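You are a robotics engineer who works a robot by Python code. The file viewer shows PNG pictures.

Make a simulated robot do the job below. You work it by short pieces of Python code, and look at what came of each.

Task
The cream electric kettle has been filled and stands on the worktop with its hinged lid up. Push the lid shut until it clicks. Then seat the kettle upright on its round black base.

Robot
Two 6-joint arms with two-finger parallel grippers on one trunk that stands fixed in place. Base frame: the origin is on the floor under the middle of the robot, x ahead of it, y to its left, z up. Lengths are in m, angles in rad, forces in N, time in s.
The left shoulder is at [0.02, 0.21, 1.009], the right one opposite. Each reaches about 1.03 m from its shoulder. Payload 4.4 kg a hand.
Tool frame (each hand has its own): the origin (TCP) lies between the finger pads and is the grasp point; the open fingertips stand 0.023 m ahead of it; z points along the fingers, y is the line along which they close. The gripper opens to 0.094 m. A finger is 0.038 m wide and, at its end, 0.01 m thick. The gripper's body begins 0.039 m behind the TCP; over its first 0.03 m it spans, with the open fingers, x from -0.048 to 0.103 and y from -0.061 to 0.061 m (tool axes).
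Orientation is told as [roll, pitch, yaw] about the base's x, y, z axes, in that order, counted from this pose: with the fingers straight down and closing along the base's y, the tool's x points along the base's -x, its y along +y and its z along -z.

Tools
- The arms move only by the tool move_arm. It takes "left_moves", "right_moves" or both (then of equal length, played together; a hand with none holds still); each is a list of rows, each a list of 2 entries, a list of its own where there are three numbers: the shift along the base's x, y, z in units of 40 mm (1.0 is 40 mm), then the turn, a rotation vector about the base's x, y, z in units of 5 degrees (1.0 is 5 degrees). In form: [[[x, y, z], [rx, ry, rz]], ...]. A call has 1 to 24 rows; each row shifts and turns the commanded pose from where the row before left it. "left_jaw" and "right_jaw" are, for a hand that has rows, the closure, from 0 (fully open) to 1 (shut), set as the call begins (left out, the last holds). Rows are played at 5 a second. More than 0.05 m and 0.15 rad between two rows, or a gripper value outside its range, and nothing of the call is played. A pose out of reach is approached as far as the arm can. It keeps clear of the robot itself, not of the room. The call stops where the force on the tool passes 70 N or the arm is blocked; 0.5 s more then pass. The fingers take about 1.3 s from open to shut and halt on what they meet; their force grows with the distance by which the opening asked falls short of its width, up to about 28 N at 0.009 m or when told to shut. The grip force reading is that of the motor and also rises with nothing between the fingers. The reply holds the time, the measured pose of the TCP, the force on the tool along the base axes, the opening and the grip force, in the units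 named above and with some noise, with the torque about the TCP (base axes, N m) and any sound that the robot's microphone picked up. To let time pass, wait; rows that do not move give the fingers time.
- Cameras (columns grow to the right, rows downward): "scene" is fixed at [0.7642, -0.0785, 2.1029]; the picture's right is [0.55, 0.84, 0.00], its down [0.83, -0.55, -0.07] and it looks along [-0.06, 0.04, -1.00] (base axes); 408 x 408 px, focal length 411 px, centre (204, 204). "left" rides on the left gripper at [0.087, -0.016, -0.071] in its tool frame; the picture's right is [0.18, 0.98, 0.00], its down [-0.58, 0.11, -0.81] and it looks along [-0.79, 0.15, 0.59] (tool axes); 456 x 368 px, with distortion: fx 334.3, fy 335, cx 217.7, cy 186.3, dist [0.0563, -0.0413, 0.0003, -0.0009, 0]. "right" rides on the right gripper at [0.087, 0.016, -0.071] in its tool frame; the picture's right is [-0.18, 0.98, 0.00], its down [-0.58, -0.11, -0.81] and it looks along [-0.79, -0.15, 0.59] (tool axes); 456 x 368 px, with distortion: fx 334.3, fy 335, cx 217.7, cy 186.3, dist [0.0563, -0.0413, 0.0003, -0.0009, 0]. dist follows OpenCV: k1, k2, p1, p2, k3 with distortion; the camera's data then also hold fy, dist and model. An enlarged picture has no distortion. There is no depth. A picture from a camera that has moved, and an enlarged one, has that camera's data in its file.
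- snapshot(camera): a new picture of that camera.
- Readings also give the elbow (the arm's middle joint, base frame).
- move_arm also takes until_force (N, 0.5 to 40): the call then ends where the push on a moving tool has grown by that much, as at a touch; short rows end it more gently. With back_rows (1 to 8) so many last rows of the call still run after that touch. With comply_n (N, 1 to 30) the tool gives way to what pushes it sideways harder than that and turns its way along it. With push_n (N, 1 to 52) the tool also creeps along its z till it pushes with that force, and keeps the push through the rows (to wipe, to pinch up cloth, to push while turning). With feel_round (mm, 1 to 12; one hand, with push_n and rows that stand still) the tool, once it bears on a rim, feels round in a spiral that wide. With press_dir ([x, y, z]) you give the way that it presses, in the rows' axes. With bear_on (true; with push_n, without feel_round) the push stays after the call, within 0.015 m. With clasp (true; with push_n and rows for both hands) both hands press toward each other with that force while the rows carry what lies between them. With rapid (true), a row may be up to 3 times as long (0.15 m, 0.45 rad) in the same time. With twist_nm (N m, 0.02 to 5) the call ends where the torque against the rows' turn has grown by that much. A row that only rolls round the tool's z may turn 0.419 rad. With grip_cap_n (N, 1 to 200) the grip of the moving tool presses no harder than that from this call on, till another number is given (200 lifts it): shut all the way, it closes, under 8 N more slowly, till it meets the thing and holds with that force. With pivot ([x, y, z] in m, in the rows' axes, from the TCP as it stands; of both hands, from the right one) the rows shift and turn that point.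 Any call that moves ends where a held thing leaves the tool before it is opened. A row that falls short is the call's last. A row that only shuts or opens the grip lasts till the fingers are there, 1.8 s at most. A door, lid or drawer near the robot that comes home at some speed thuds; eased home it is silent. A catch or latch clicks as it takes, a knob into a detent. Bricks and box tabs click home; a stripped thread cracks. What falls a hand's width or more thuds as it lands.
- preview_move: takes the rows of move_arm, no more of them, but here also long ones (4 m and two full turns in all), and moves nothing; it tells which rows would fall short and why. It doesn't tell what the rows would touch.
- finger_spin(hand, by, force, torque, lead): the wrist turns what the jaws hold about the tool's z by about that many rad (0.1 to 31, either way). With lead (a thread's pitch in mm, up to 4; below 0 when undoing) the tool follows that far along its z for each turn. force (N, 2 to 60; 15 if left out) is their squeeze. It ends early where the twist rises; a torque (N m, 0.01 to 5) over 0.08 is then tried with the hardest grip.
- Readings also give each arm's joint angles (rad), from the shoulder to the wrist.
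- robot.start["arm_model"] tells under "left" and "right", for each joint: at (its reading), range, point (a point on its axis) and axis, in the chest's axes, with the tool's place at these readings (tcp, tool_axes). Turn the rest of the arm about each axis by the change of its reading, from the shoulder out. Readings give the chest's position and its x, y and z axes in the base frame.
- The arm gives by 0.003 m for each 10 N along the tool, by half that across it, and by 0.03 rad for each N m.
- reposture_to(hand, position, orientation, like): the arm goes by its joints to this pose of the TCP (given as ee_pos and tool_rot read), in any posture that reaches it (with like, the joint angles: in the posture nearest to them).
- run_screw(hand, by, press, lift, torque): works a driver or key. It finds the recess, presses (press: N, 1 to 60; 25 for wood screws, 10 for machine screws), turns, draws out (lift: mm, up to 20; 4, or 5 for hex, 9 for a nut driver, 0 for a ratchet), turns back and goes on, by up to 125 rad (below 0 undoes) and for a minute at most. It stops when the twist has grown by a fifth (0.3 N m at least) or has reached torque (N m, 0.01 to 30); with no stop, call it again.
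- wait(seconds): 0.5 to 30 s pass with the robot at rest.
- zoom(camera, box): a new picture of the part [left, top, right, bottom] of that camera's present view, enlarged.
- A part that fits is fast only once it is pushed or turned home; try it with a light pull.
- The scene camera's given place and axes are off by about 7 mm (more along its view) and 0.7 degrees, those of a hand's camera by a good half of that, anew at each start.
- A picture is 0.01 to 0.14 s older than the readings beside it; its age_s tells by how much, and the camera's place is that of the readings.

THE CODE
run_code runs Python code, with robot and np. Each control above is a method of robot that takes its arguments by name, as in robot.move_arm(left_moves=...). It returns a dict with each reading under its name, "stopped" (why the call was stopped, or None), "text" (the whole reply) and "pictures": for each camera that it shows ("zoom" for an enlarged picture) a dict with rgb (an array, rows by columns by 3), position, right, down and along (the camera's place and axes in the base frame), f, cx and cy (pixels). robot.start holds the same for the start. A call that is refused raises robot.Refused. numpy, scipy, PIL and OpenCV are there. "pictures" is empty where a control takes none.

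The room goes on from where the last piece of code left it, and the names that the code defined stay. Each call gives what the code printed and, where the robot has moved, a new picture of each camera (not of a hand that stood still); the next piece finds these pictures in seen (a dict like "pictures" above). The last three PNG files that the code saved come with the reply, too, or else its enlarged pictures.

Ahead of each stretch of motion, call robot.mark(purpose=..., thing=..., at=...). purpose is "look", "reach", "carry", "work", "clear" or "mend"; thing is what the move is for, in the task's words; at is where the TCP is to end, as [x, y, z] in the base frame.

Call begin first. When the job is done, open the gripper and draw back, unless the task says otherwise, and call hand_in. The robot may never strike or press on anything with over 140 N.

Request:
begin()

```text
The code runs in /workdir/runs/start0.
time_s: 0.0
left_ee_pos: [0.5019, 0.1704, 1.3594]
left_tool_rot: [0.0, 0.001, 0.001]
left_contact_force: [-0.7, 0.9, 0.9]
left_moment: [-0.01, -0.01, 0.01]
left_width: 0.094
left_finger_force: 0.0
left_joint angles: [-0.553, 0.241, 0.0, 1.393, -0.298, 1.691, 0.545]
left_elbow: [0.1481, 0.2847, 1.4534]
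right_ee_pos: [0.4945, -0.1922, 1.4093]
right_tool_rot: [-0.001, -0.001, 0.002]
right_contact_force: [0.5, 0.7, -0.2]
right_moment: [0.01, 0.02, -0.02]
right_width: 0.0939
right_finger_force: 0.0
right_joint angles: [-0.555, 0.243, 0.0, 1.246, -0.305, 1.831, 0.503]
right_elbow: [0.1497, -0.2887, 1.4519]
chest position: [0.0, -0.0002, 1.0083]
chest axes: [[1.0, 0.0, 0.0], [0.0, 1.0, 0.0], [0.0, 0.0, 1.0]]
at 0 s; pictures: scene, right, left
```

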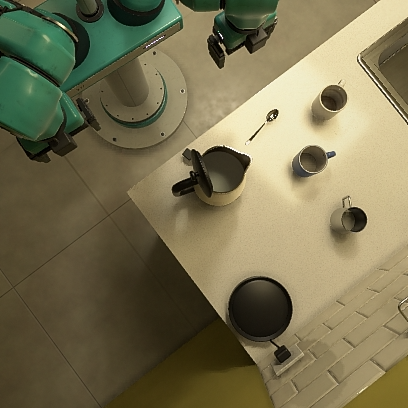

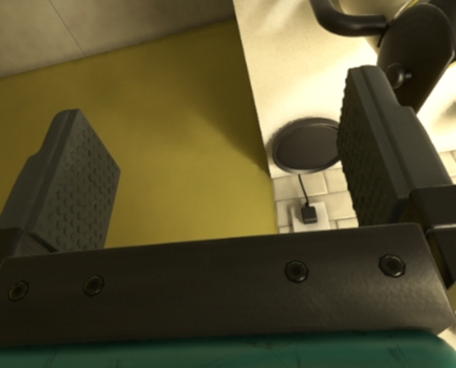

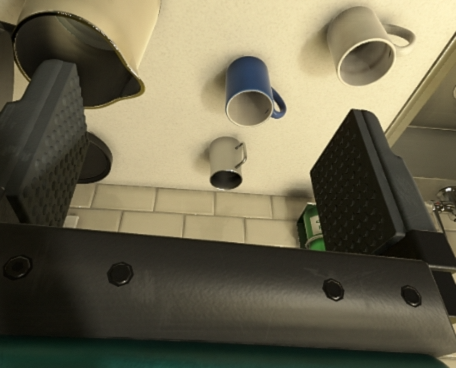

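```python
import json
from PIL import Image
S=robot.start
print(S.keys())
for k,v in S['pictures'].items():
    print(k,{a:(b if a!='rgb' else b.shape) for a,b in v.items()})
print(S['arm_model'])
z1=robot.zoom(camera='scene',box=[160,125,270,235])
z2=robot.zoom(camera='scene',box=[210,260,330,380])
z3=robot.zoom(camera='right',box=[280,0,456,150])
print({a:(b if a!='rgb' else b.shape) for a,b in z1['pictures']['zoom'].items()})
```

```text
dict_keys(['stopped', 'text', 'time_s', 'left_ee_pos', 'left_tool_rot', 'left_contact_force', 'left_moment', 'left_width', 'left_finger_force', 'left_joint angles', 'left_elbow', 'right_ee_pos', 'right_tool_rot', 'right_contact_force', 'right_moment', 'right_width', 'right_finger_force', 'right_joint angles', 'right_elbow', 'chest position', 'chest axes', 'pictures', 'arm_model'])
scene {'position': array([ 0.7642, -0.0785,  2.1029]), 'right': array([0.5479, 0.8366, 0.    ]), 'down': array([ 0.8344, -0.5464, -0.0719]), 'along': array([-0.0602,  0.0394, -0.9974]), 'f': 410.8, 'cx': 204.0, 'cy': 204.0, 'age_s': 0.099, 'rgb': (408, 408, 3)}
right {'position': array([ 0.4083, -0.175 ,  1.4809]), 'right': array([ 1.833e-01,  9.830e-01, -9.000e-04]), 'down': array([ 0.5818, -0.1078,  0.8062]), 'along': array([ 0.7924, -0.1484, -0.5918]), 'f': 334.3, 'cx': 217.7, 'cy': 186.3, 'fy': 335.0, 'dist': array([ 0.0563, -0.0413,  0.0003, -0.0009,  0.    ]), 'model': 'radial', 'age_s': 0.096, 'rgb': (368, 456, 3)}
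left {'position': array([0.4154, 0.1523, 1.4296]), 'right': array([-1.830e-01,  9.831e-01, -2.000e-04]), 'down': array([0.5812, 0.1084, 0.8065]), 'along': array([ 0.7929,  0.1474, -0.5912]), 'f': 334.3, 'cx': 217.7, 'cy': 186.3, 'fy': 335.0, 'dist': array([ 0.0563, -0.0413,  0.0003, -0.0009,  0.    ]), 'model': 'radial', 'age_s': 0.117, 'rgb': (368, 456, 3)}
{'left': {'at': [-0.55292, 0.24155, 0.0, 1.39242, -0.2981, 1.69087, 0.54437], 'range': [[-2.25147, 2.25147], [-1.46608, 2.05949], [0.0, 0.0], [0.03491, 2.56563], [-2.86234, 2.86234], [-2.00713, 2.00713], [-3.00197, 3.00197]], 'point': [[0.02, 0.1484, -0.1677], [0.02, 0.2096, 0.0], [0.0486, 0.2398, 0.134], [0.1491, 0.2871, 0.4446], [0.2519, 0.239, 0.4978], [0.5024, 0.1699, 0.5281], [0.5024, 0.1699, 0.4581]], 'axis': [[0.0, 0.3429, 0.9394], [0.5252, 0.7994, -0.2918], [0.0, 0.0, 0.0], [0.5252, 0.7994, -0.2918], [-0.8493, 0.514, -0.1204], [0.5178, 0.8555, -0.0003], [-0.0003, 0.0005, 1.0]], 'slides': [False, False, False, False, False, False, False], 'tcp': [0.5025, 0.1698, 0.3511], 'tool_axes': [[-1.0, -0.0001, -0.0003], [-0.0001, 1.0, -0.0005], [0.0003, -0.0005, -1.0]]}, 'right': {'at': [-0.55467, 0.24312, 0.0, 1.24599, -0.30631, 1.83015, 0.50213], 'range': [[-2.25147, 2.25147], [-1.46608, 2.05949], [0.0, 0.0], [0.03491, 2.56563], [-2.86234, 2.86234], [-2.00713, 2.00713], [-3.00197, 3.00197]], 'point': [[0.02, -0.1484, -0.1677], [0.02, -0.2096, 0.0], [0.0487, -0.2396, 0.134], [0.1496, -0.2865, 0.4446], [0.2471, -0.247, 0.5128], [0.4945, -0.1917, 0.5774], [0.4945, -0.1917, 0.5074]], 'axis': [[0.0, 0.3429, -0.9394], [-0.5267, 0.7985, 0.2915], [0.0, 0.0, 0.0], [-0.5267, 0.7985, 0.2915], [0.8473, 0.4652, 0.2565], [-0.4813, 0.8766, 0.0001], [0.0, 0.0001, -1.0]], 'slides': [False, False, False, False, False, False, False], 'tcp':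 [0.4945, -0.1917, 0.4004], 'tool_axes': [[-1.0, -0.0001, 0.0], [-0.0001, 1.0, 0.0001], [0.0, 0.0001, -1.0]]}}
{'position': array([ 0.7642, -0.0785,  2.1029]), 'right': array([0.5479, 0.8366, 0.    ]), 'down': array([ 0.8344, -0.5464, -0.0719]), 'along': array([-0.0602,  0.0394, -0.9974]), 'f': 1523.7, 'cx': 163.2, 'cy': 293.0, 'age_s': 0.099, 'rgb': (408, 408, 3)}
at 0 s; pictures: 002_zoom.png, 003_zoom.png, 004_zoom.png
```

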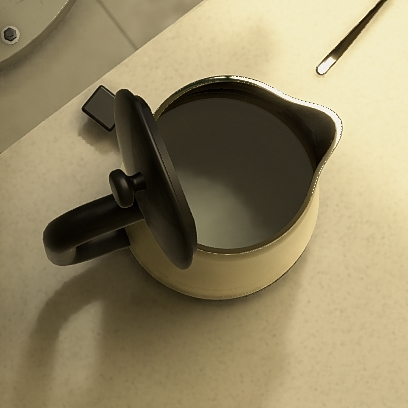

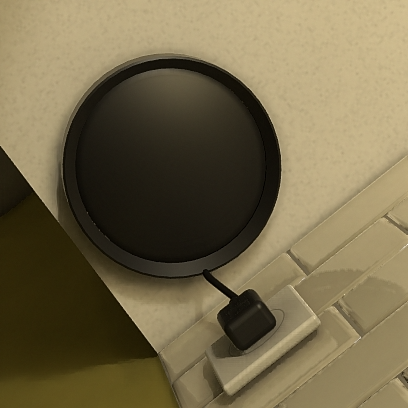

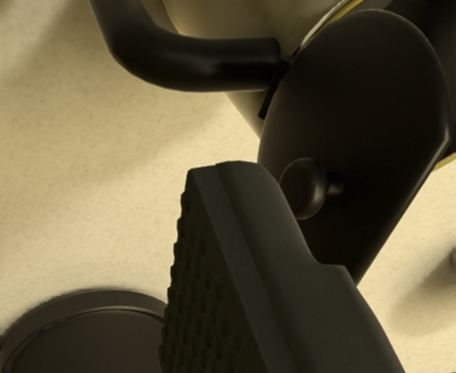

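```python
import cv2
def save(p,name,scale=2):
    im=Image.fromarray(p['rgb']); im=im.resize((im.width*scale,im.height*scale),Image.LANCZOS); im.save(name)
def gam(p,name,scale=2,g=0.55):
    a=(255*(p['rgb']/255.)**g).astype(np.uint8)
    im=Image.fromarray(a); im=im.resize((im.width*scale,im.height*scale),Image.LANCZOS); im.save(name)
def Z(cam,box): return robot.zoom(camera=cam,box=box)['pictures']['zoom']
def ray(p,u,v):
    fy=p.get('fy',p['f'])
    x=(u-p['cx'])/p['f']; y=(v-p['cy'])/fy
    if 'dist' in p and p['dist'] is not None:
        K=np.array([[p['f'],0,p['cx']],[0,fy,p['cy']],[0,0,1]])
        x,y=cv2.undistortPoints(np.array([[[u,v]]],float),K,np.array(p['dist'],float))[0,0]
    d=p['along']+x*p['right']+y*p['down']
    return np.array(p['position']),d/np.linalg.norm(d)
def onz(p,u,v,z):
    o,d=ray(p,u,v); return o+d*(z-o[2])/d[2]
def proj(p,P):
    q=np.array(P)-p['position']; z=q@p['along']
    x=q@p['right']/z; y=q@p['down']/z
    if 'dist' in p and p['dist'] is not None:
        k1,k2,p1,p2,k3=p['dist']; r2=x*x+y*y; f=1+k1*r2+k2*r2*r2
        x,y=x*f+2*p1*x*y+p2*(r2+2*x*x), y*f+p1*(r2+2*y*y)+2*p2*x*y
    return np.array([p['cx']+p['f']*x,p['cy']+p.get('fy',p['f'])*y]).T
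def tri(*rs):
    A=np.zeros((3,3));b=np.zeros(3)
    for o,d in rs:
        M=np.eye(3)-np.outer(d,d);A+=M;b+=M@o
    P=np.linalg.solve(A,b)
    return P,[float(np.linalg.norm(np.cross(P-o,d))) for o,d in rs]
sk=Z('scene',[165,130,260,225]); gam(sk,'a.png',2,0.65)
lk=Z('left',[0,0,186,150]); gam(lk,'b.png',2,0.65)
rk=Z('right',[290,0,456,134]); gam(rk,'c.png',2,0.6)
print({a:(b if a!='rgb' else b.shape) for a,b in lk.items()})
```

```text
{'position': array([0.4154, 0.1523, 1.4296]), 'right': array([-1.830e-01,  9.831e-01, -2.000e-04]), 'down': array([0.5812, 0.1084, 0.8065]), 'along': array([ 0.7929,  0.1474, -0.5912]), 'f': 834.4, 'cx': 533.7, 'cy': 459.7, 'age_s': 0.117, 'rgb': (373, 456, 3)}
at 0 s; pictures: a.png, b.png, c.png
```

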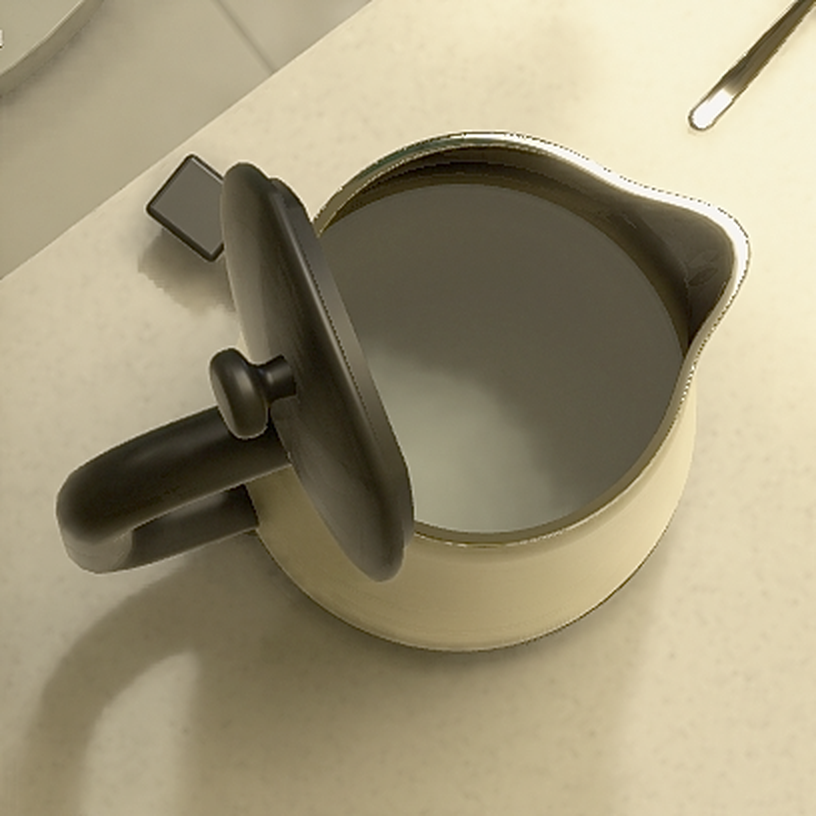

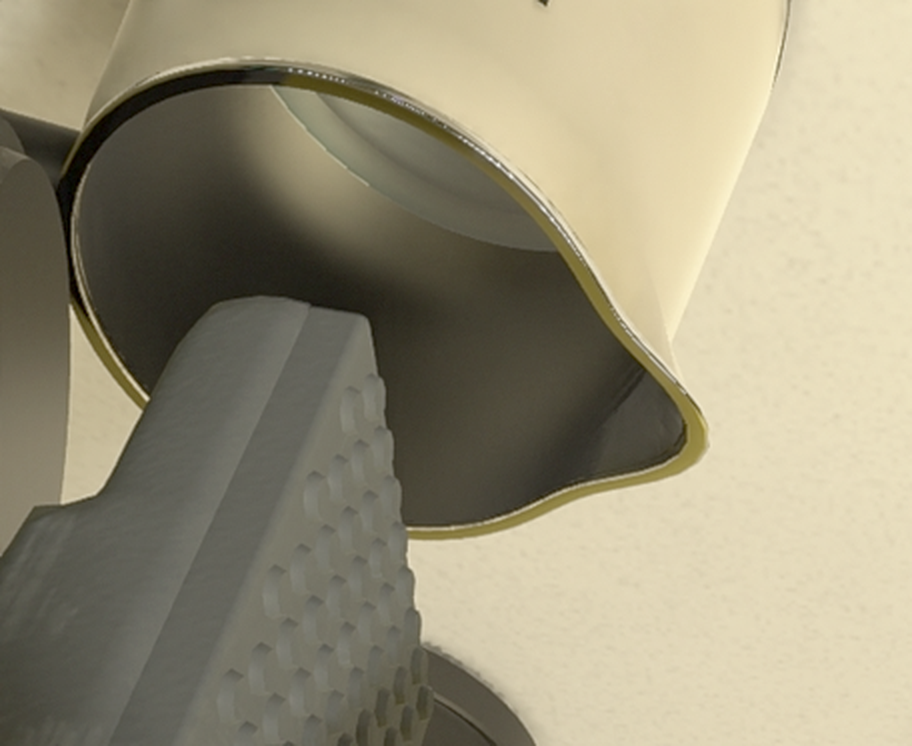

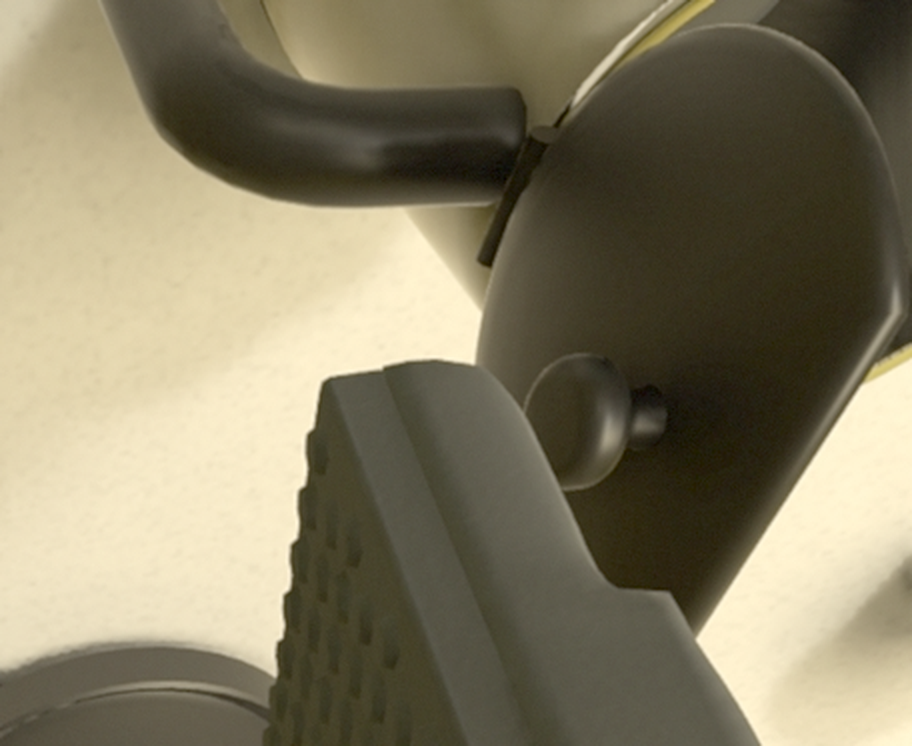

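```python
print('spout',tri(ray(sk,748/2,235/2),ray(lk,706/2,447/2)))
print('knob',tri(ray(sk,238/2,392/2),ray(rk,578/2,420/2)))
sb=Z('scene',[220,270,320,370]); gam(sb,'a.png',2,0.5)
rb=Z('right',[255,105,375,235]); gam(rb,'b.png',2,0.6)
lb=Z('left',[60,120,160,200]); gam(lb,'c.png',2,0.6)
```

```text
spout (array([0.67271828, 0.11789   , 1.11545202]), [0.0026995027599858103, 0.0026995027599857127])
knob (array([ 0.64420968, -0.03361122,  1.19030211]), [0.005319126927490966, 0.005319126927491048])
at 0 s; pictures: a.png, b.png, c.png
```

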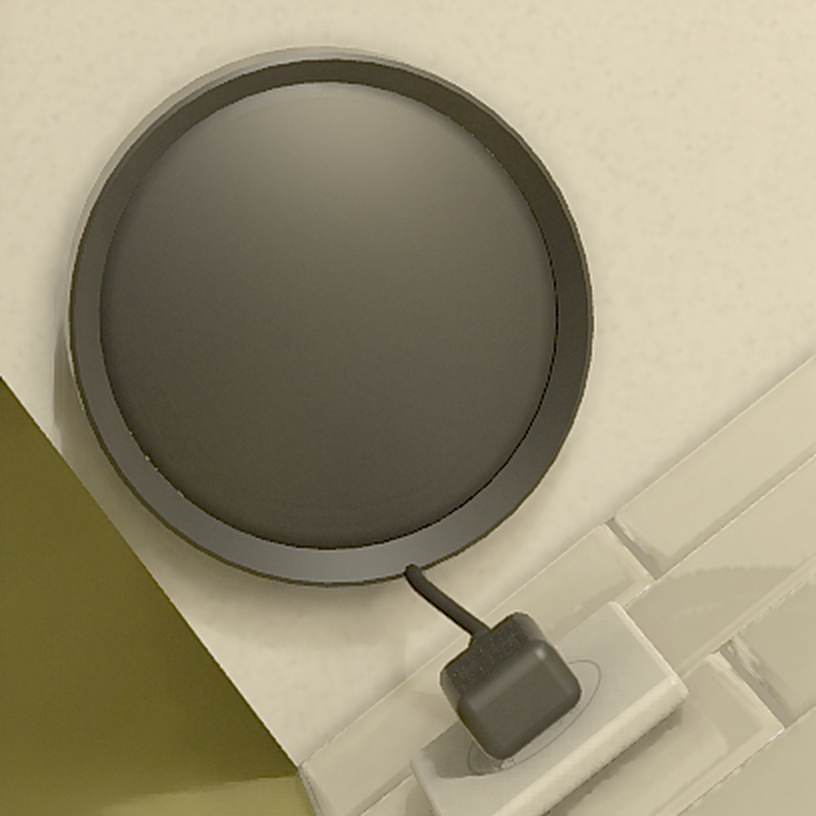

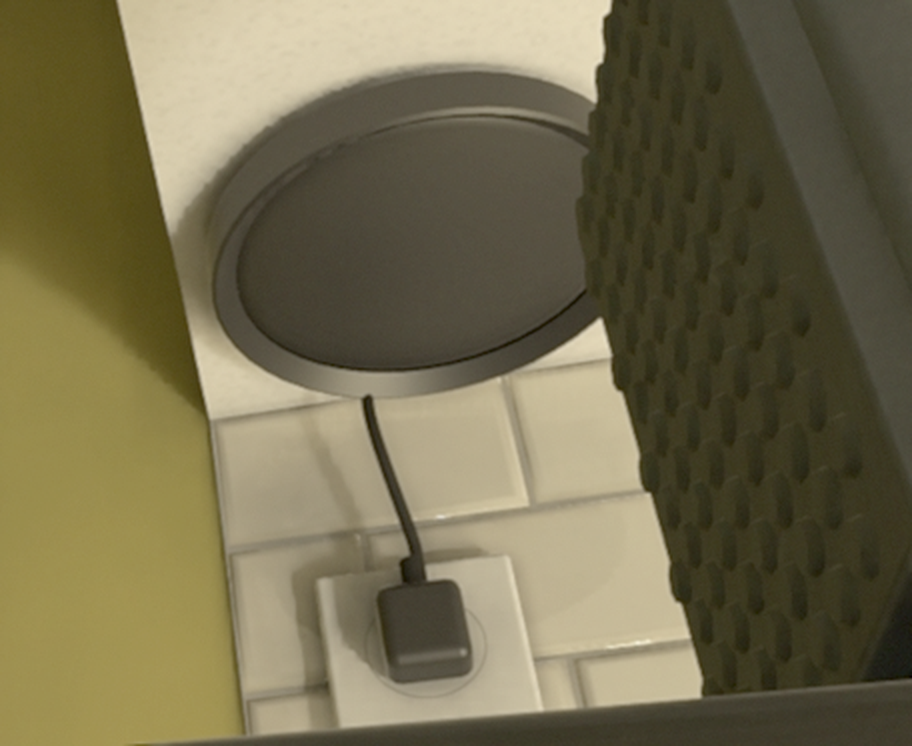

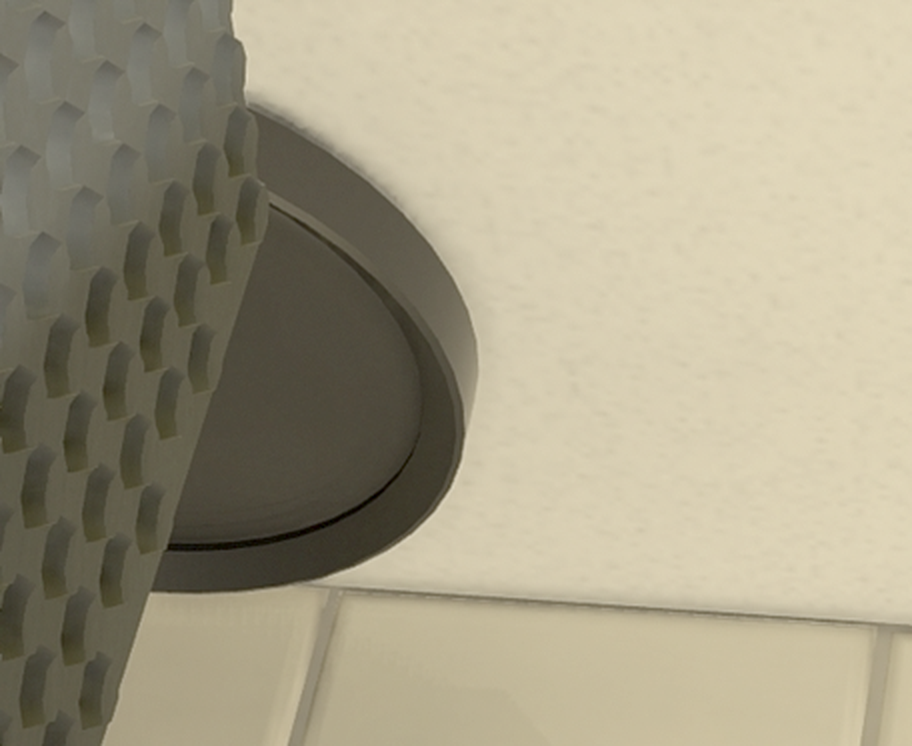

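```python
print('corner',tri(ray(sb,301/2,767/2),ray(rb,211/2,421/2)))
print('tile',tri(ray(sb,610/2,520/2),ray(rb,503/2,378/2),ray(lb,335/2,588/2)))
print('tile rl',tri(ray(rb,503/2,378/2),ray(lb,335/2,588/2)))
print('tile sl',tri(ray(sb,610/2,520/2),ray(lb,335/2,588/2)))
print('tile sr',tri(ray(sb,610/2,520/2),ray(rb,503/2,378/2)))
print('socket',tri(ray(sb,615/2,603/2),ray(rb,508/2,557/2)))
print('plug top corner',tri(ray(sb,545/2,648/2),ray(rb,465/2,655/2)))
from scipy.optimize import least_squares
def fitc(obs,x0):
    def f(x):
        r=[]
        for p,pts in obs:
            for u,v in pts:
                P=onz(p,u/2,v/2,x[2]); r.append(np.hypot(P[0]-x[0],P[1]-x[1])-x[3])
        return np.array(r)
    s=least_squares(f,x0); return s.x,np.round(s.fun*1000,1)
base_obs=[(sb,[(330,57),(594,320),(330,586),(69,320),(515,135),(147,510),(520,505),(146,137)]),(rb,[(213,275),(385,397),(470,105),(300,150),(560,345),(260,362)]),(lb,[(465,420),(400,303),(270,200),(400,545),(200,592),(300,583)])]
print(fitc(base_obs,[1,-0.05,0.92,0.09]))
rim_obs=[(sk,[(480,131),(390,152),(320,212),(420,540),(490,546),(600,505),(665,435),(560,146)]),(lk,[(260,58),(130,85),(70,160),(400,95),(500,165),(72,300),(135,402),(430,540),(500,532)])]
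print(fitc(rim_obs,[0.65,0.03,1.11,0.07]))
s0=S['pictures']['scene']
gam(s0,'a.png',2,0.7)
gam(Z('left',[180,0,456,222]),'b.png',2,0.8)
gam(Z('scene',[165,135,225,195]),'c.png',2,0.6)
```

```text
corner (array([ 1.1518983 , -0.15874885,  0.9188707 ]), [0.004398307147404975, 0.004398307147404963])
tile (array([ 1.1414567 , -0.02323053,  0.9205063 ]), [0.004812045832568595, 0.005234543270755227, 0.0005963038434374811])
tile rl (array([ 1.15472459, -0.02591901,  0.91135305]), [0.00019900678869825994, 0.00019900678869796867])
tile sl (array([ 1.13854572, -0.0203014 ,  0.92356451]), [0.001649722219229409, 0.0016497222192293965])
tile sr (array([ 1.14120165, -0.0235031 ,  0.92054735]), [0.0050180928407530245, 0.0050180928407531295])
socket (array([ 1.12978594, -0.04139478,  1.02531604]), [0.004533323021428762, 0.004533323021428792])
plug top corner (array([ 1.11001223, -0.06910217,  1.08214526]), [0.005246841197763557, 0.00524684119776364])
(array([ 1.02524748, -0.06533908,  0.94686079,  0.08875423]), array([ 2. ,  3.2, -2.7, -2.4,  3.5, -3.1, -0.1, -1.4,  3.7,  0.7, -1.8,
        4.2, -6. ,  2.4,  0.8, -2.3, -3.1,  1.4,  0.3,  0.7]))
(array([0.65622715, 0.04041691, 1.11369326, 0.05857765]), array([ 1. ,  0.4, -1.1,  0.9,  0.3, -0.2,  0.9,  1.5,  0.5,  0.7, -0.4,
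       -0.3, -2.2, -0.4,  0. , -0.7, -1. ]))
at 0 s; pictures: a.png, b.png, c.png
```

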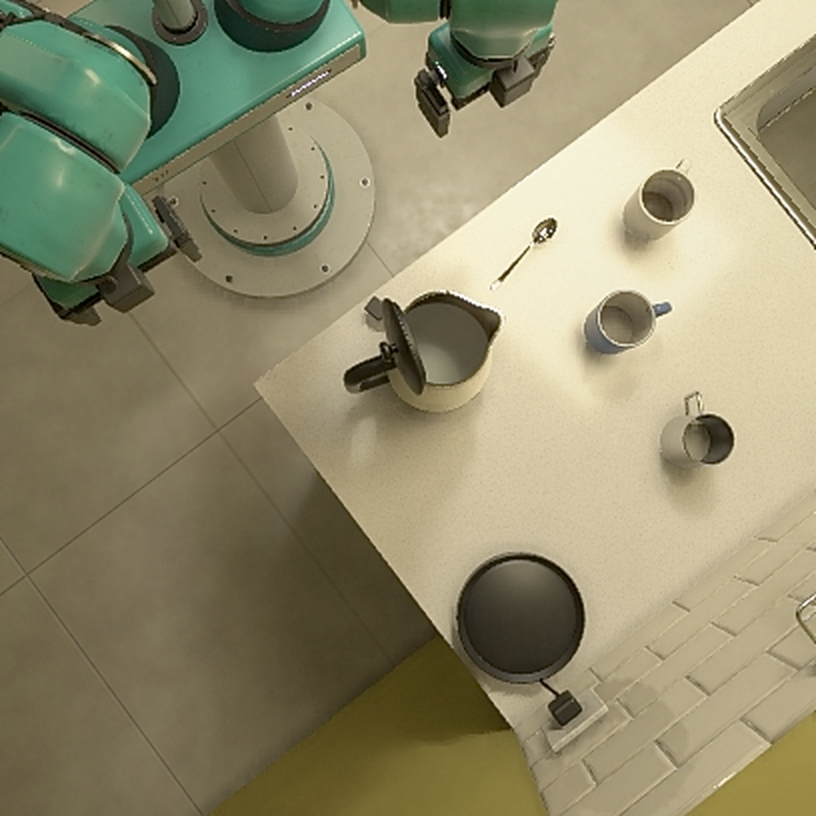

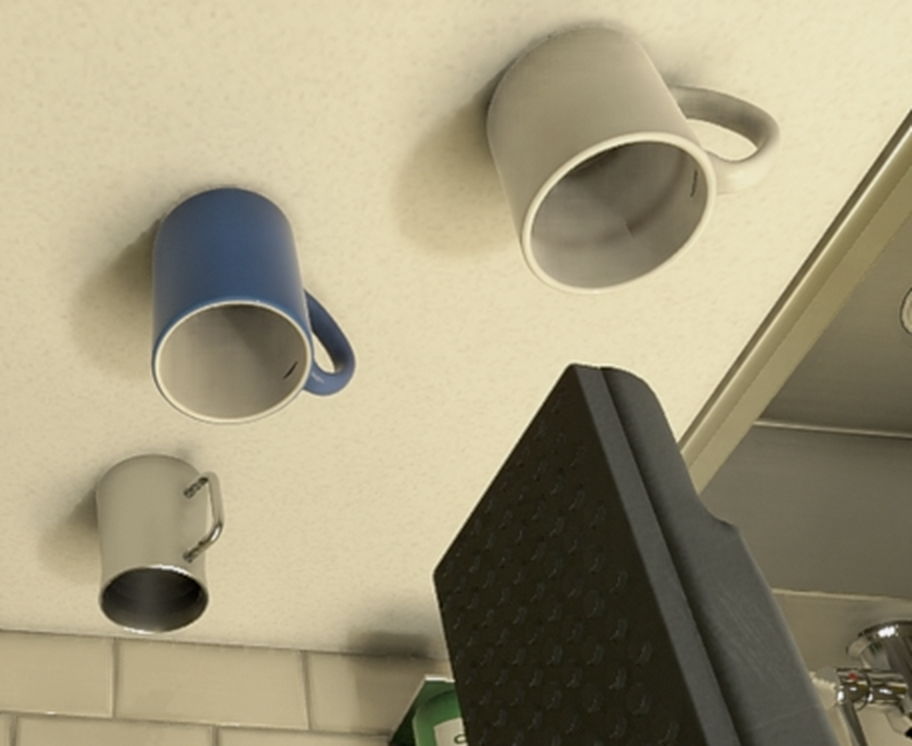

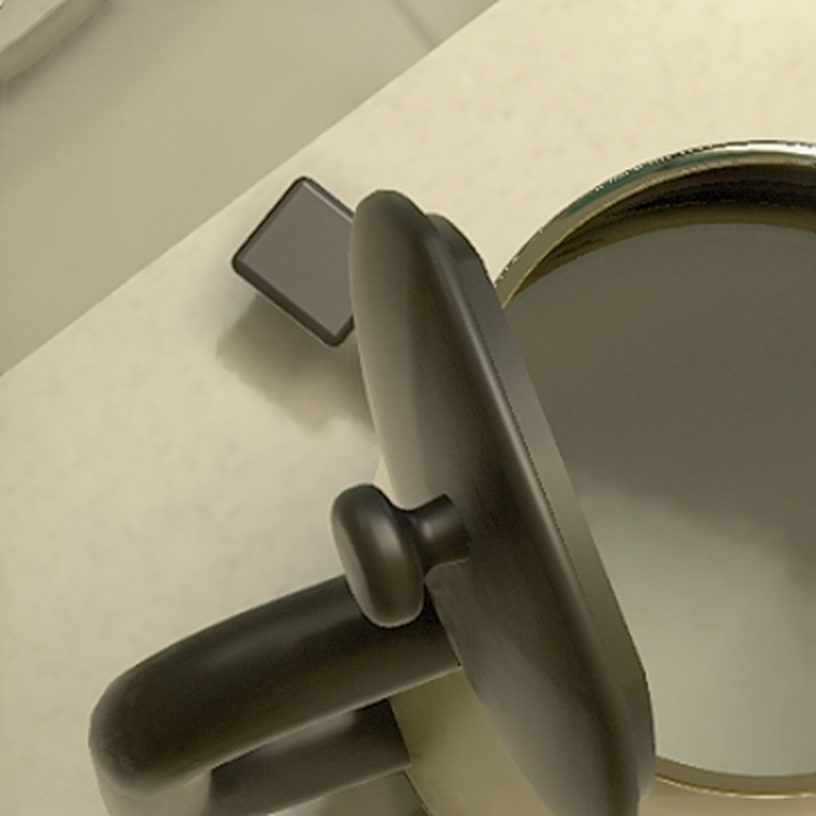

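```python
sl=Z('scene',[195,5,285,95]); gam(sl,'a.png',2,0.55)
sr=Z('scene',[10,85,110,185]); gam(sr,'b.png',2,0.55)
rk2=Z('right',[220,0,456,190]); gam(rk2,'c.png',2,0.6)
```

```text
at 0 s; pictures: a.png, b.png, c.png
```

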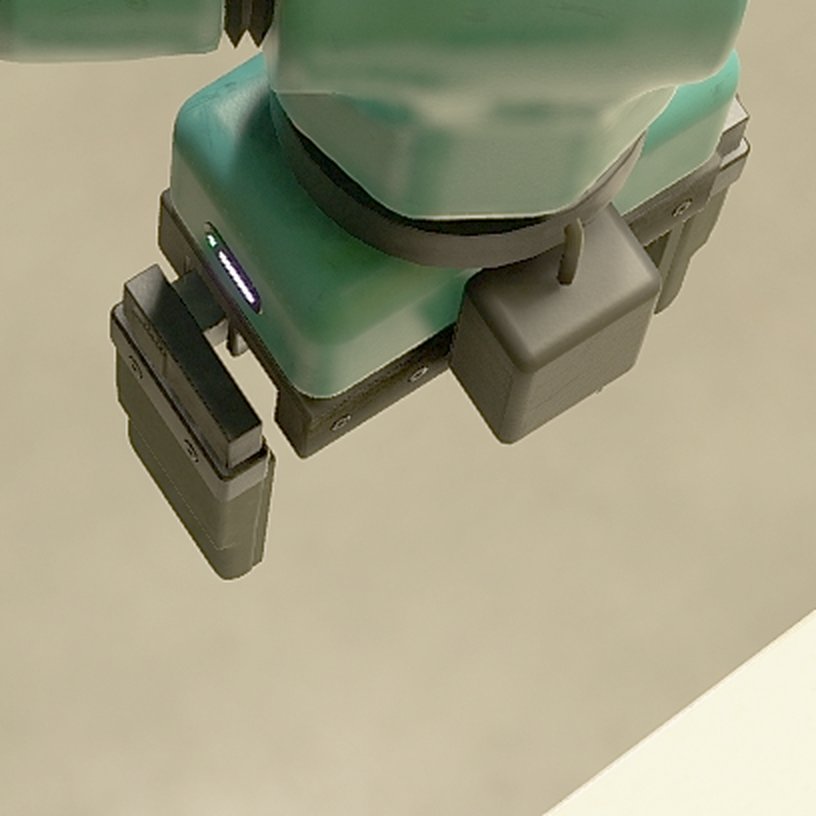

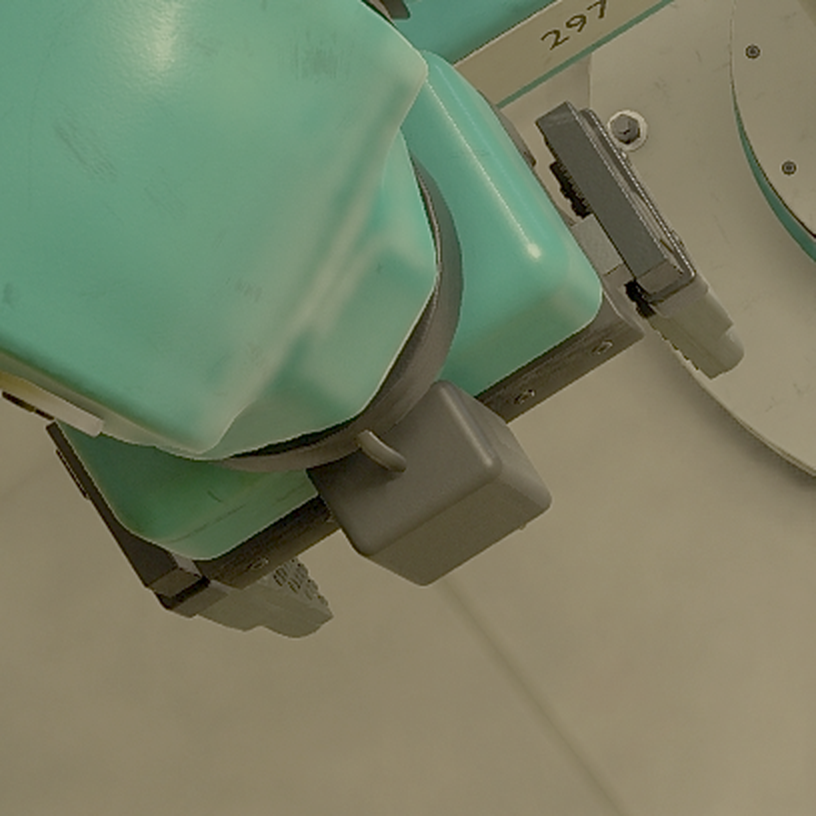

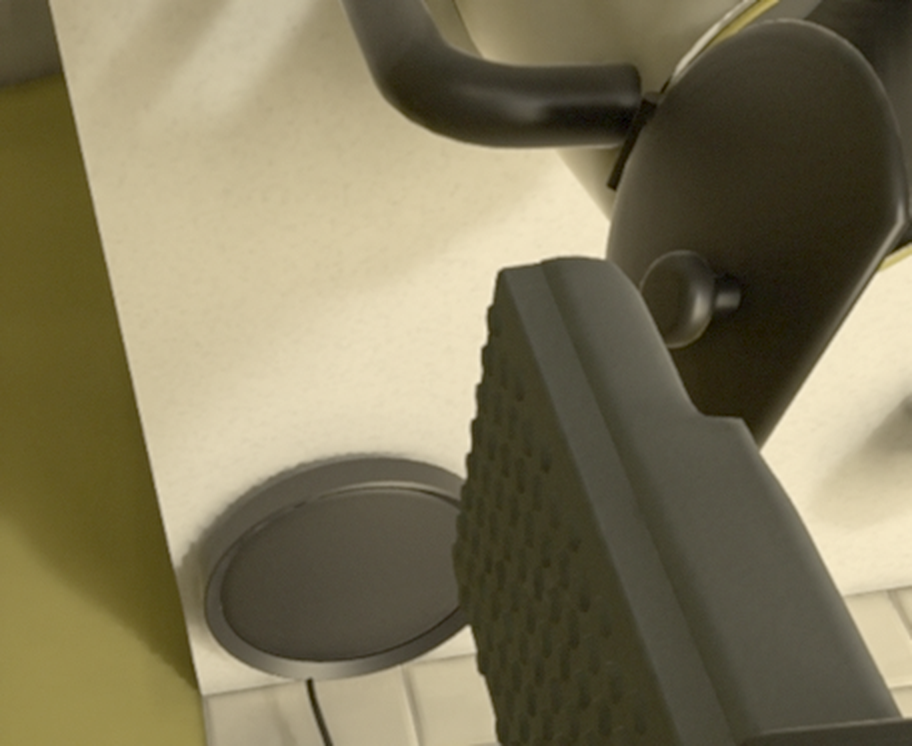

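```python
rf=Z('right',[20,60,200,205]); gam(rf,'a.png',2,0.55)
sf=Z('scene',[75,35,195,155]); gam(sf,'b.png',2,0.7)
sm=Z('scene',[235,65,408,238]); gam(sm,'c.png',2,0.9)
lm=Z('left',[180,0,456,222])
sk3=Z('scene',[165,135,225,195])
```

```text
at 0 s; pictures: a.png, b.png, c.png
```

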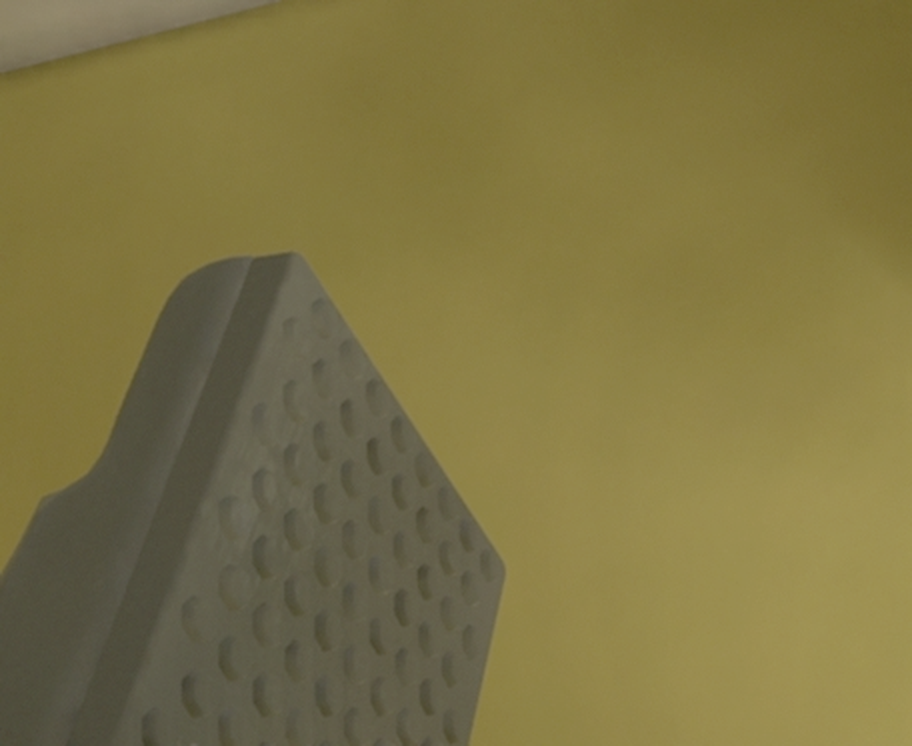

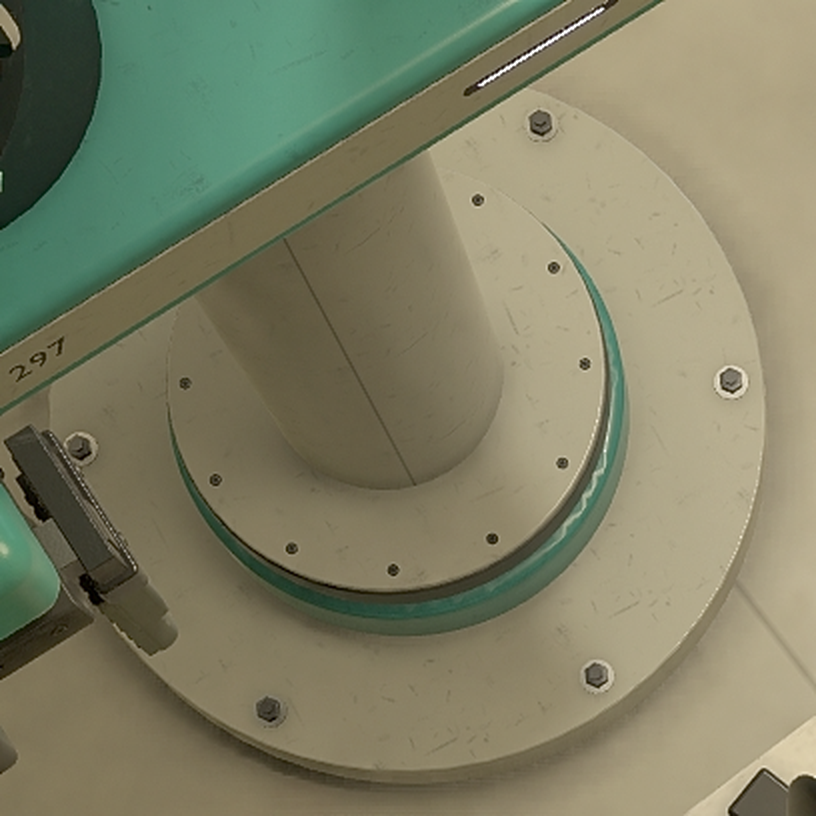

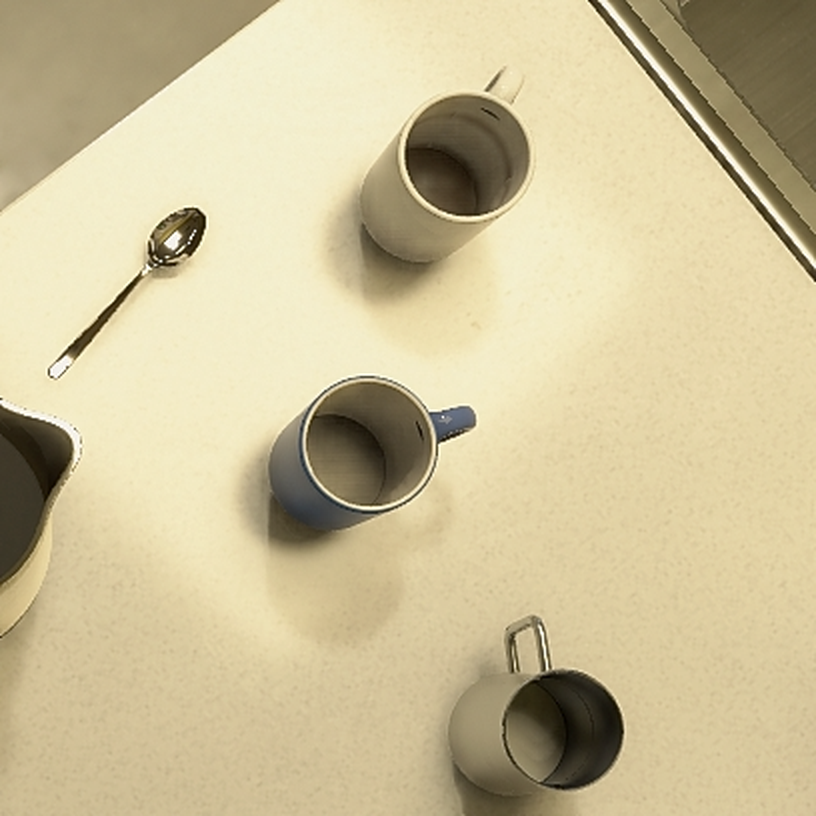

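```python
from scipy.spatial.transform import Rotation as Rot
R0=np.diag([-1.,1,-1])
def Rtool(rpy): return Rot.from_euler('xyz',rpy).as_matrix()@R0
def corr(p,c):
    # c: rotation vector and shift in the camera's own axes
    M=np.array([p['right'],p['down'],p['along']]).T
    M2=M@Rot.from_rotvec(c[:3]).as_matrix()
    q=dict(p); q['position']=np.array(p['position'])+M@c[3:6]
    q['right'],q['down'],q['along']=M2.T
    return q
PR=np.array(S['right_ee_pos']);RR=Rtool(S['right_tool_rot'])
PL=np.array(S['left_ee_pos']);RL=Rtool(S['left_tool_rot'])
def angres(p,P,uv):
    return (proj(p,P)-(np.array(uv)/2))/p['f']
def circres(p,c,uv):
    P=onz(p,uv[0]/2,uv[1]/2,c[2]); d=P[:2]-c[:2]; a=np.arctan2(d[1],d[0])
    Q=np.array([c[0]+c[3]*np.cos(a),c[1]+c[3]*np.sin(a),c[2]]); T=Q+1e-3*np.array([-np.sin(a),np.cos(a),0])
    q=proj(p,Q); t=proj(p,T)-q; t/=np.linalg.norm(t); e=np.array(uv)/2-q
    return (e[0]*t[1]-e[1]*t[0])/p['f']
pts={'spout':([.673,.118,1.115],[('s',sk,(748,235)),('l',lk,(706,447))],3),
 'knob':([.644,-.034,1.19],[('s',sk,(238,392)),('r',rk,(578,420))],2),
 'corner':([1.15,-.159,.918],[('s',sb,(301,767)),('r',rb,(211,421))],2),
 'tile':([1.14,-.023,.918],[('s',sb,(610,520)),('r',rb,(503,378)),('l',lb,(335,588))],1),
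 'socket':([1.13,-.04,1.025],[('s',sb,(615,603)),('r',rb,(508,557))],2),
 'm1':([.8,.2,1.],[('s',sm,(420,431)),('l',lm,(291,371))],2),
 'm2':([.7,.35,1.],[('s',sm,(490,114)),('l',lm,(694,183))],2)}
circ={'base':([1.025,-.065,.947,.089],[('s',sb,base_obs[0][1]),('r',rb,base_obs[1][1]),('l',lb,base_obs[2][1])]),
 'basein':([1.025,-.065,.937,.078],[('s',sb,[(330,81),(558,320),(330,549),(100,320)]),('r',rb,[(237,270),(375,370),(540,325)]),('l',lb,[(200,548),(350,505),(421,410)])]),
 'rim':([.656,.04,1.114,.0586],[('s',sk,rim_obs[0][1]),('l',lk,rim_obs[1][1]),('r',rk,[(600,62),(660,8),(890,368)])]),
 'blue':([.8,.22,1.01,.04],[('s',sm,[(368,375),(438,445),(368,514),(299,445)]),('l',lm,[(235,299),(152,365),(232,423),(313,355)])]),
 'white':([.7,.35,1.01,.04],[('s',sm,[(466,91),(535,157),(466,222),(397,157)]),('l',lm,[(645,132),(521,235),(585,293),(716,185)])]),
 'steel':([.98,.22,1.01,.035],[('s',sm,[(563,669),(625,730),(563,791),(502,730)]),('l',lm,[(153,566),(99,598),(153,633),(209,598)])])}
extra=[]
def unpack(x):
    C={'s':x[0:6],'r':x[6:12],'l':x[12:18]}; i=18; P={};Q={}
    for k in pts: P[k]=x[i:i+3]; i+=3
    for k in circ: Q[k]=x[i:i+4]; i+=4
    return C,P,Q,x[i:]
sg=0.001
def res(x):
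    C,P,Q,e=unpack(x); r=[]
    r+=list(C['s'][:3]/0.009)+list(C['s'][3:]/[0.006,0.006,0.01])
    for k in 'rl': r+=list(C[k][:3]/0.005)+list(C[k][3:]/0.003)
    for k,(x0,ob,w) in pts.items():
        for c,p,uv in ob: r+=list(angres(corr(p,C[c]),P[k],uv)/sg/w)
    for k,(x0,ob) in circ.items():
        for c,p,uvs in ob:
            q=corr(p,C[c])
            for uv in uvs: r.append(circres(q,Q[k],uv)/sg/1.5)
    hw,zb,rb_=e
    r.append((hw-0.018)/0.003); r.append((zb-0.03)/0.02)
    for c,p,P0,RM,t,uv,w in [('s',sr,PR,RR,(-hw,-.047,.023),(332,615),2),('s',sr,PR,RR,(-hw,.047,.023),(712,377),2),
        ('r',rf,PR,RR,(hw,-.047,.023),(298,252),8),('r',rf,PR,RR,(-hw,-.047,.023),(505,570),8),('r',rk2,PR,RR,(hw,.047,.023),(498,269),8),('r',rb,PR,RR,(-hw,.047,.023),(578,215),10),
        ('l',lm,PL,RL,(hw,.047,.023),(571,364),8),('l',lm,PL,RL,(-hw,.047,.023),(434,575),8),('l',lk,PL,RL,(hw,-.047,.023),(366,315),8)]:
        r+=list(angres(corr(p,C[c]),P0+RM@np.array(t),uv)/sg/w)
    q=corr(sf,C['s'])
    for uv in [(541,124),(731,382),(597,676),(269,711),(81,448)]: r.append(circres(q,np.array([0,0,zb,rb_]),uv)/sg)
    return np.array(r)
def solve():
    x0=np.concatenate([np.zeros(18)]+[v[0] for v in pts.values()]+[v[0] for v in circ.values()]+[[0.018,0.03,0.26]])
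    s=least_squares(res,x0,loss='soft_l1',x_scale=0.01)
    C,P,Q,e=unpack(s.x); sd=np.sqrt(np.diag(np.linalg.inv(s.jac.T@s.jac))); _,Ps,Qs,_=unpack(sd)
    np.set_printoptions(precision=4,suppress=True)
    print(s.cost,len(s.fun)); print(C); 
    for k in P: print(k,P[k],Ps[k])
    for k in Q: print(k,Q[k],Qs[k])
    print(e); return s,C,P,Q
s,C,P,Q=solve()
print(np.round(s.fun,1))
```

```text
17.015012656621177 147
{'s': array([-0.0091,  0.002 ,  0.0001, -0.0028,  0.0008, -0.0051]), 'r': array([-0.001 , -0.0011, -0.0025,  0.    , -0.0018, -0.0035]), 'l': array([ 0.0046, -0.0009, -0.0027,  0.0039, -0.0002, -0.001 ])}
spout [0.6798 0.1167 1.1013] [0.0032 0.0017 0.0044]
knob [ 0.6485 -0.0349  1.1829] [0.0022 0.0015 0.003 ]
corner [ 1.1686 -0.163   0.9054] [0.0066 0.0029 0.007 ]
tile [ 1.1574 -0.0247  0.9061] [0.0059 0.0024 0.006 ]
socket [ 1.1439 -0.0429  1.0155] [0.0059 0.0025 0.0055]
m1 [0.7771 0.3086 0.9858] [0.0037 0.0029 0.0054]
m2 [0.6434 0.4501 0.9846] [0.003  0.0044 0.0066]
base [ 1.0398 -0.0682  0.9321  0.0902] [0.0047 0.0021 0.0052 0.0008]
basein [ 1.0387 -0.0681  0.9255  0.0794] [0.0048 0.0022 0.0055 0.0009]
rim [0.6632 0.0376 1.1001 0.0604] [0.0017 0.0013 0.0024 0.0004]
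blue [0.7672 0.2741 0.9999 0.0396] [0.0031 0.0024 0.0045 0.0005]
white [0.6579 0.4178 0.9979 0.0398] [0.0027 0.0035 0.0053 0.0005]
steel [0.9651 0.2758 0.9973 0.035 ] [0.0042 0.0028 0.0046 0.0006]
[0.0182 0.0425 0.246 ]
[-1.   0.2  0.  -0.5  0.1 -0.5 -0.2 -0.2 -0.5  0.  -0.6 -1.2  0.9 -0.2
 -0.5  1.3 -0.1 -0.3 -0.4  0.1  0.1  0.1 -0.3  0.4  0.1 -0.  -0.1  0.
  0.1 -0.  -0.1  0.2  0.  -0.9 -0.   0.7  0.  -0.  -0.   0.   0.1 -0.1
 -0.1 -0.   0.  -0.  -0.  -0.  -0.1 -0.2  0.  -0.5  0.  -0.5  0.2  0.3
  0.6 -0.3 -0.1 -1.5  0.8  0.6 -1.   1.1  1.2 -0.7  0.2 -0.  -0.5 -0.4
 -0.6 -0.   0.6 -0.5  0.5 -0.4  1.3  0.   0.1  0.1  0.7 -0.4  0.2  1.1
  0.7  0.1 -1.1 -1.1  1.6 -0.1  2.6  0.7 -0.3 -0.3 -0.2 -0.7  0.2 -0.9
 -0.6 -0.3 -0.4 -0.3  0.3  0.1  0.4  0.1  0.5 -0.3  0.5 -0.3  0.3 -0.3
  0.3 -0.3  0.  -0.1 -0.  -0.3  0.1  0.1  0.1  0.   0.1  0.6  0.4 -0.4
 -1.7  0.1 -0.2  0.   0.1 -0.1 -0.1 -0.5  0.1  0.7  0.2 -0.2  0.2 -0.3
  0.1  0.5 -0.2  0.1  0.2 -0.2  0.2]
at 0 s; pictures: none, as the robot has not moved
```

```python
cs=lambda p:corr(p,C['s']); cr=lambda p:corr(p,C['r']); cl=lambda p:corr(p,C['l'])
K=Q['rim'][:2].copy()
d=P['spout'][:2]-K; print('spout dir',np.degrees(np.arctan2(d[1],d[0])),np.hypot(*d))
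d=K-P['knob'][:2]; print('knob dir',np.degrees(np.arctan2(d[1],d[0])),np.hypot(*d))
for uv,z in [((290,430),1.088),((170,462),1.088),((100,500),1.075)]:
    p=onz(cs(sk),uv[0]/2,uv[1]/2,z); d=K-p[:2]; print(p,np.degrees(np.arctan2(d[1],d[0])),np.hypot(*d))
psi=np.radians(78.4); uF=np.array([np.cos(psi),np.sin(psi),0]); uL=np.array([-np.sin(psi),np.cos(psi),0]); K3=np.array([K[0],K[1],0])
def onplane(p,u,v,off=0):
    o,d=ray(p,u/2,v/2); t=(off-(o-K3)@uL)/(d@uL); X=o+t*d; return np.array([(X-K3)@uF,X[2]]),t
print('handle centre line')
for uv in [(510,145),(420,146),(330,145),(260,128),(205,90),(160,0)]: print(uv,onplane(cr(rk),*uv))
print('dia top',118/2/rk['f']*0.4,rk['f'])
print('hinge',onplane(cr(rk),515,198))
print('knob root',onplane(cr(rk),655,417))
print('lid top',onplane(cr(rk),810,465))
print('hinge ends',onz(cr(rk),545/2,135/2,1.104),onz(cr(rk),487/2,262/2,1.104))
# water
for z in (0.93,0.95,0.97,0.99,1.01):
    print(z,[round(float(np.hypot(*(onz(cl(lk),u/2,v/2,z)[:2]-K))),4) for u,v in [(275,90),(370,187),(550,250)]],[round(float(np.hypot(*(onz(cs(sk),u/2,v/2,z)[:2]-K))),4) for u,v in [(470,183),(620,240),(685,350),(350,215)]])
for z in (0.905,0.915,0.925): print('bottom',z,[round(float(np.hypot(*(onz(cs(sk),u/2,v/2,z)[:2]-K))),4) for u,v in [(460,651),(600,605),(340,618),(680,505),(265,540)]])
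for z in (0.92,0.94,): print('switch',[onz(cs(sk3),u/2,v/2,z) for u,v in [(305,177),(232,262),(335,347)]])
print('lower bar',onplane(cs(sk),250,508),onplane(cs(sk),170,538))
gam(Z('scene',[168,165,208,205]),'a.png',2,0.45)
```

```text
spout dir 78.11365346235887 0.08086778321360384
knob dir 78.5400217301511 0.07394829621625193
[ 0.6538 -0.0227  1.088 ] 81.12153930991879 0.06095386225483737
[ 0.6425 -0.0569  1.088 ] 77.65520684679377 0.0967387953488985
[ 0.6391 -0.08    1.075 ] 78.41628281327469 0.11997295649747833
handle centre line
(510, 145) (array([-0.0591,  1.0854]), np.float64(0.49144802856764497))
(420, 146) (array([-0.0791,  1.0865]), np.float64(0.4826751153072372))
(330, 145) (array([-0.0988,  1.0869]), np.float64(0.47537386306715423))
(260, 128) (array([-0.1127,  1.0803]), np.float64(0.4763335642298844))
(205, 90) (array([-0.1218,  1.0644]), np.float64(0.4871846122397316))
(160, 0) (array([-0.1246,  1.0227]), np.float64(0.5225801933158876))
dia top 0.02525414660246121 934.5
hinge (array([-0.0641,  1.1067]), np.float64(0.4722758600719171))
knob root (array([-0.0594,  1.1818]), np.float64(0.41745922267480934))
lid top (array([-0.0353,  1.1954]), np.float64(0.4201330985085855))
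hinge ends [ 0.6387 -0.0209  1.104 ] [ 0.6665 -0.0272  1.104 ]
0.93 [0.0849, 0.0873, 0.0854] [0.0779, 0.0795, 0.0785, 0.0765]
0.95 [0.0723, 0.0729, 0.0727] [0.0741, 0.0758, 0.0758, 0.0734]
0.97 [0.0604, 0.0585, 0.0605] [0.0702, 0.0721, 0.0731, 0.0703]
0.99 [0.0496, 0.0442, 0.0495] [0.0663, 0.0684, 0.0706, 0.0673]
1.01 [0.0408, 0.0301, 0.0403] [0.0624, 0.0648, 0.0681, 0.0644]
bottom 0.905 [0.0788, 0.0795, 0.0786, 0.0813, 0.0776]
bottom 0.915 [0.0793, 0.0796, 0.0792, 0.0807, 0.0779]
bottom 0.925 [0.0799, 0.0797, 0.0798, 0.0802, 0.0782]
switch [array([0.5387, 0.0109, 0.92  ]), array([ 0.5456, -0.0123,  0.92  ]), array([ 0.5731, -0.0039,  0.92  ])]
switch [array([0.5425, 0.0093, 0.94  ]), array([ 0.5492, -0.0135,  0.94  ]), array([ 0.5763, -0.0052,  0.94  ])]
lower bar (array([-0.0769,  0.8912]), np.float64(1.222995548094093)) (array([-0.1064,  0.8962]), np.float64(1.2179101645261492))
at 0 s; pictures: a.png
```

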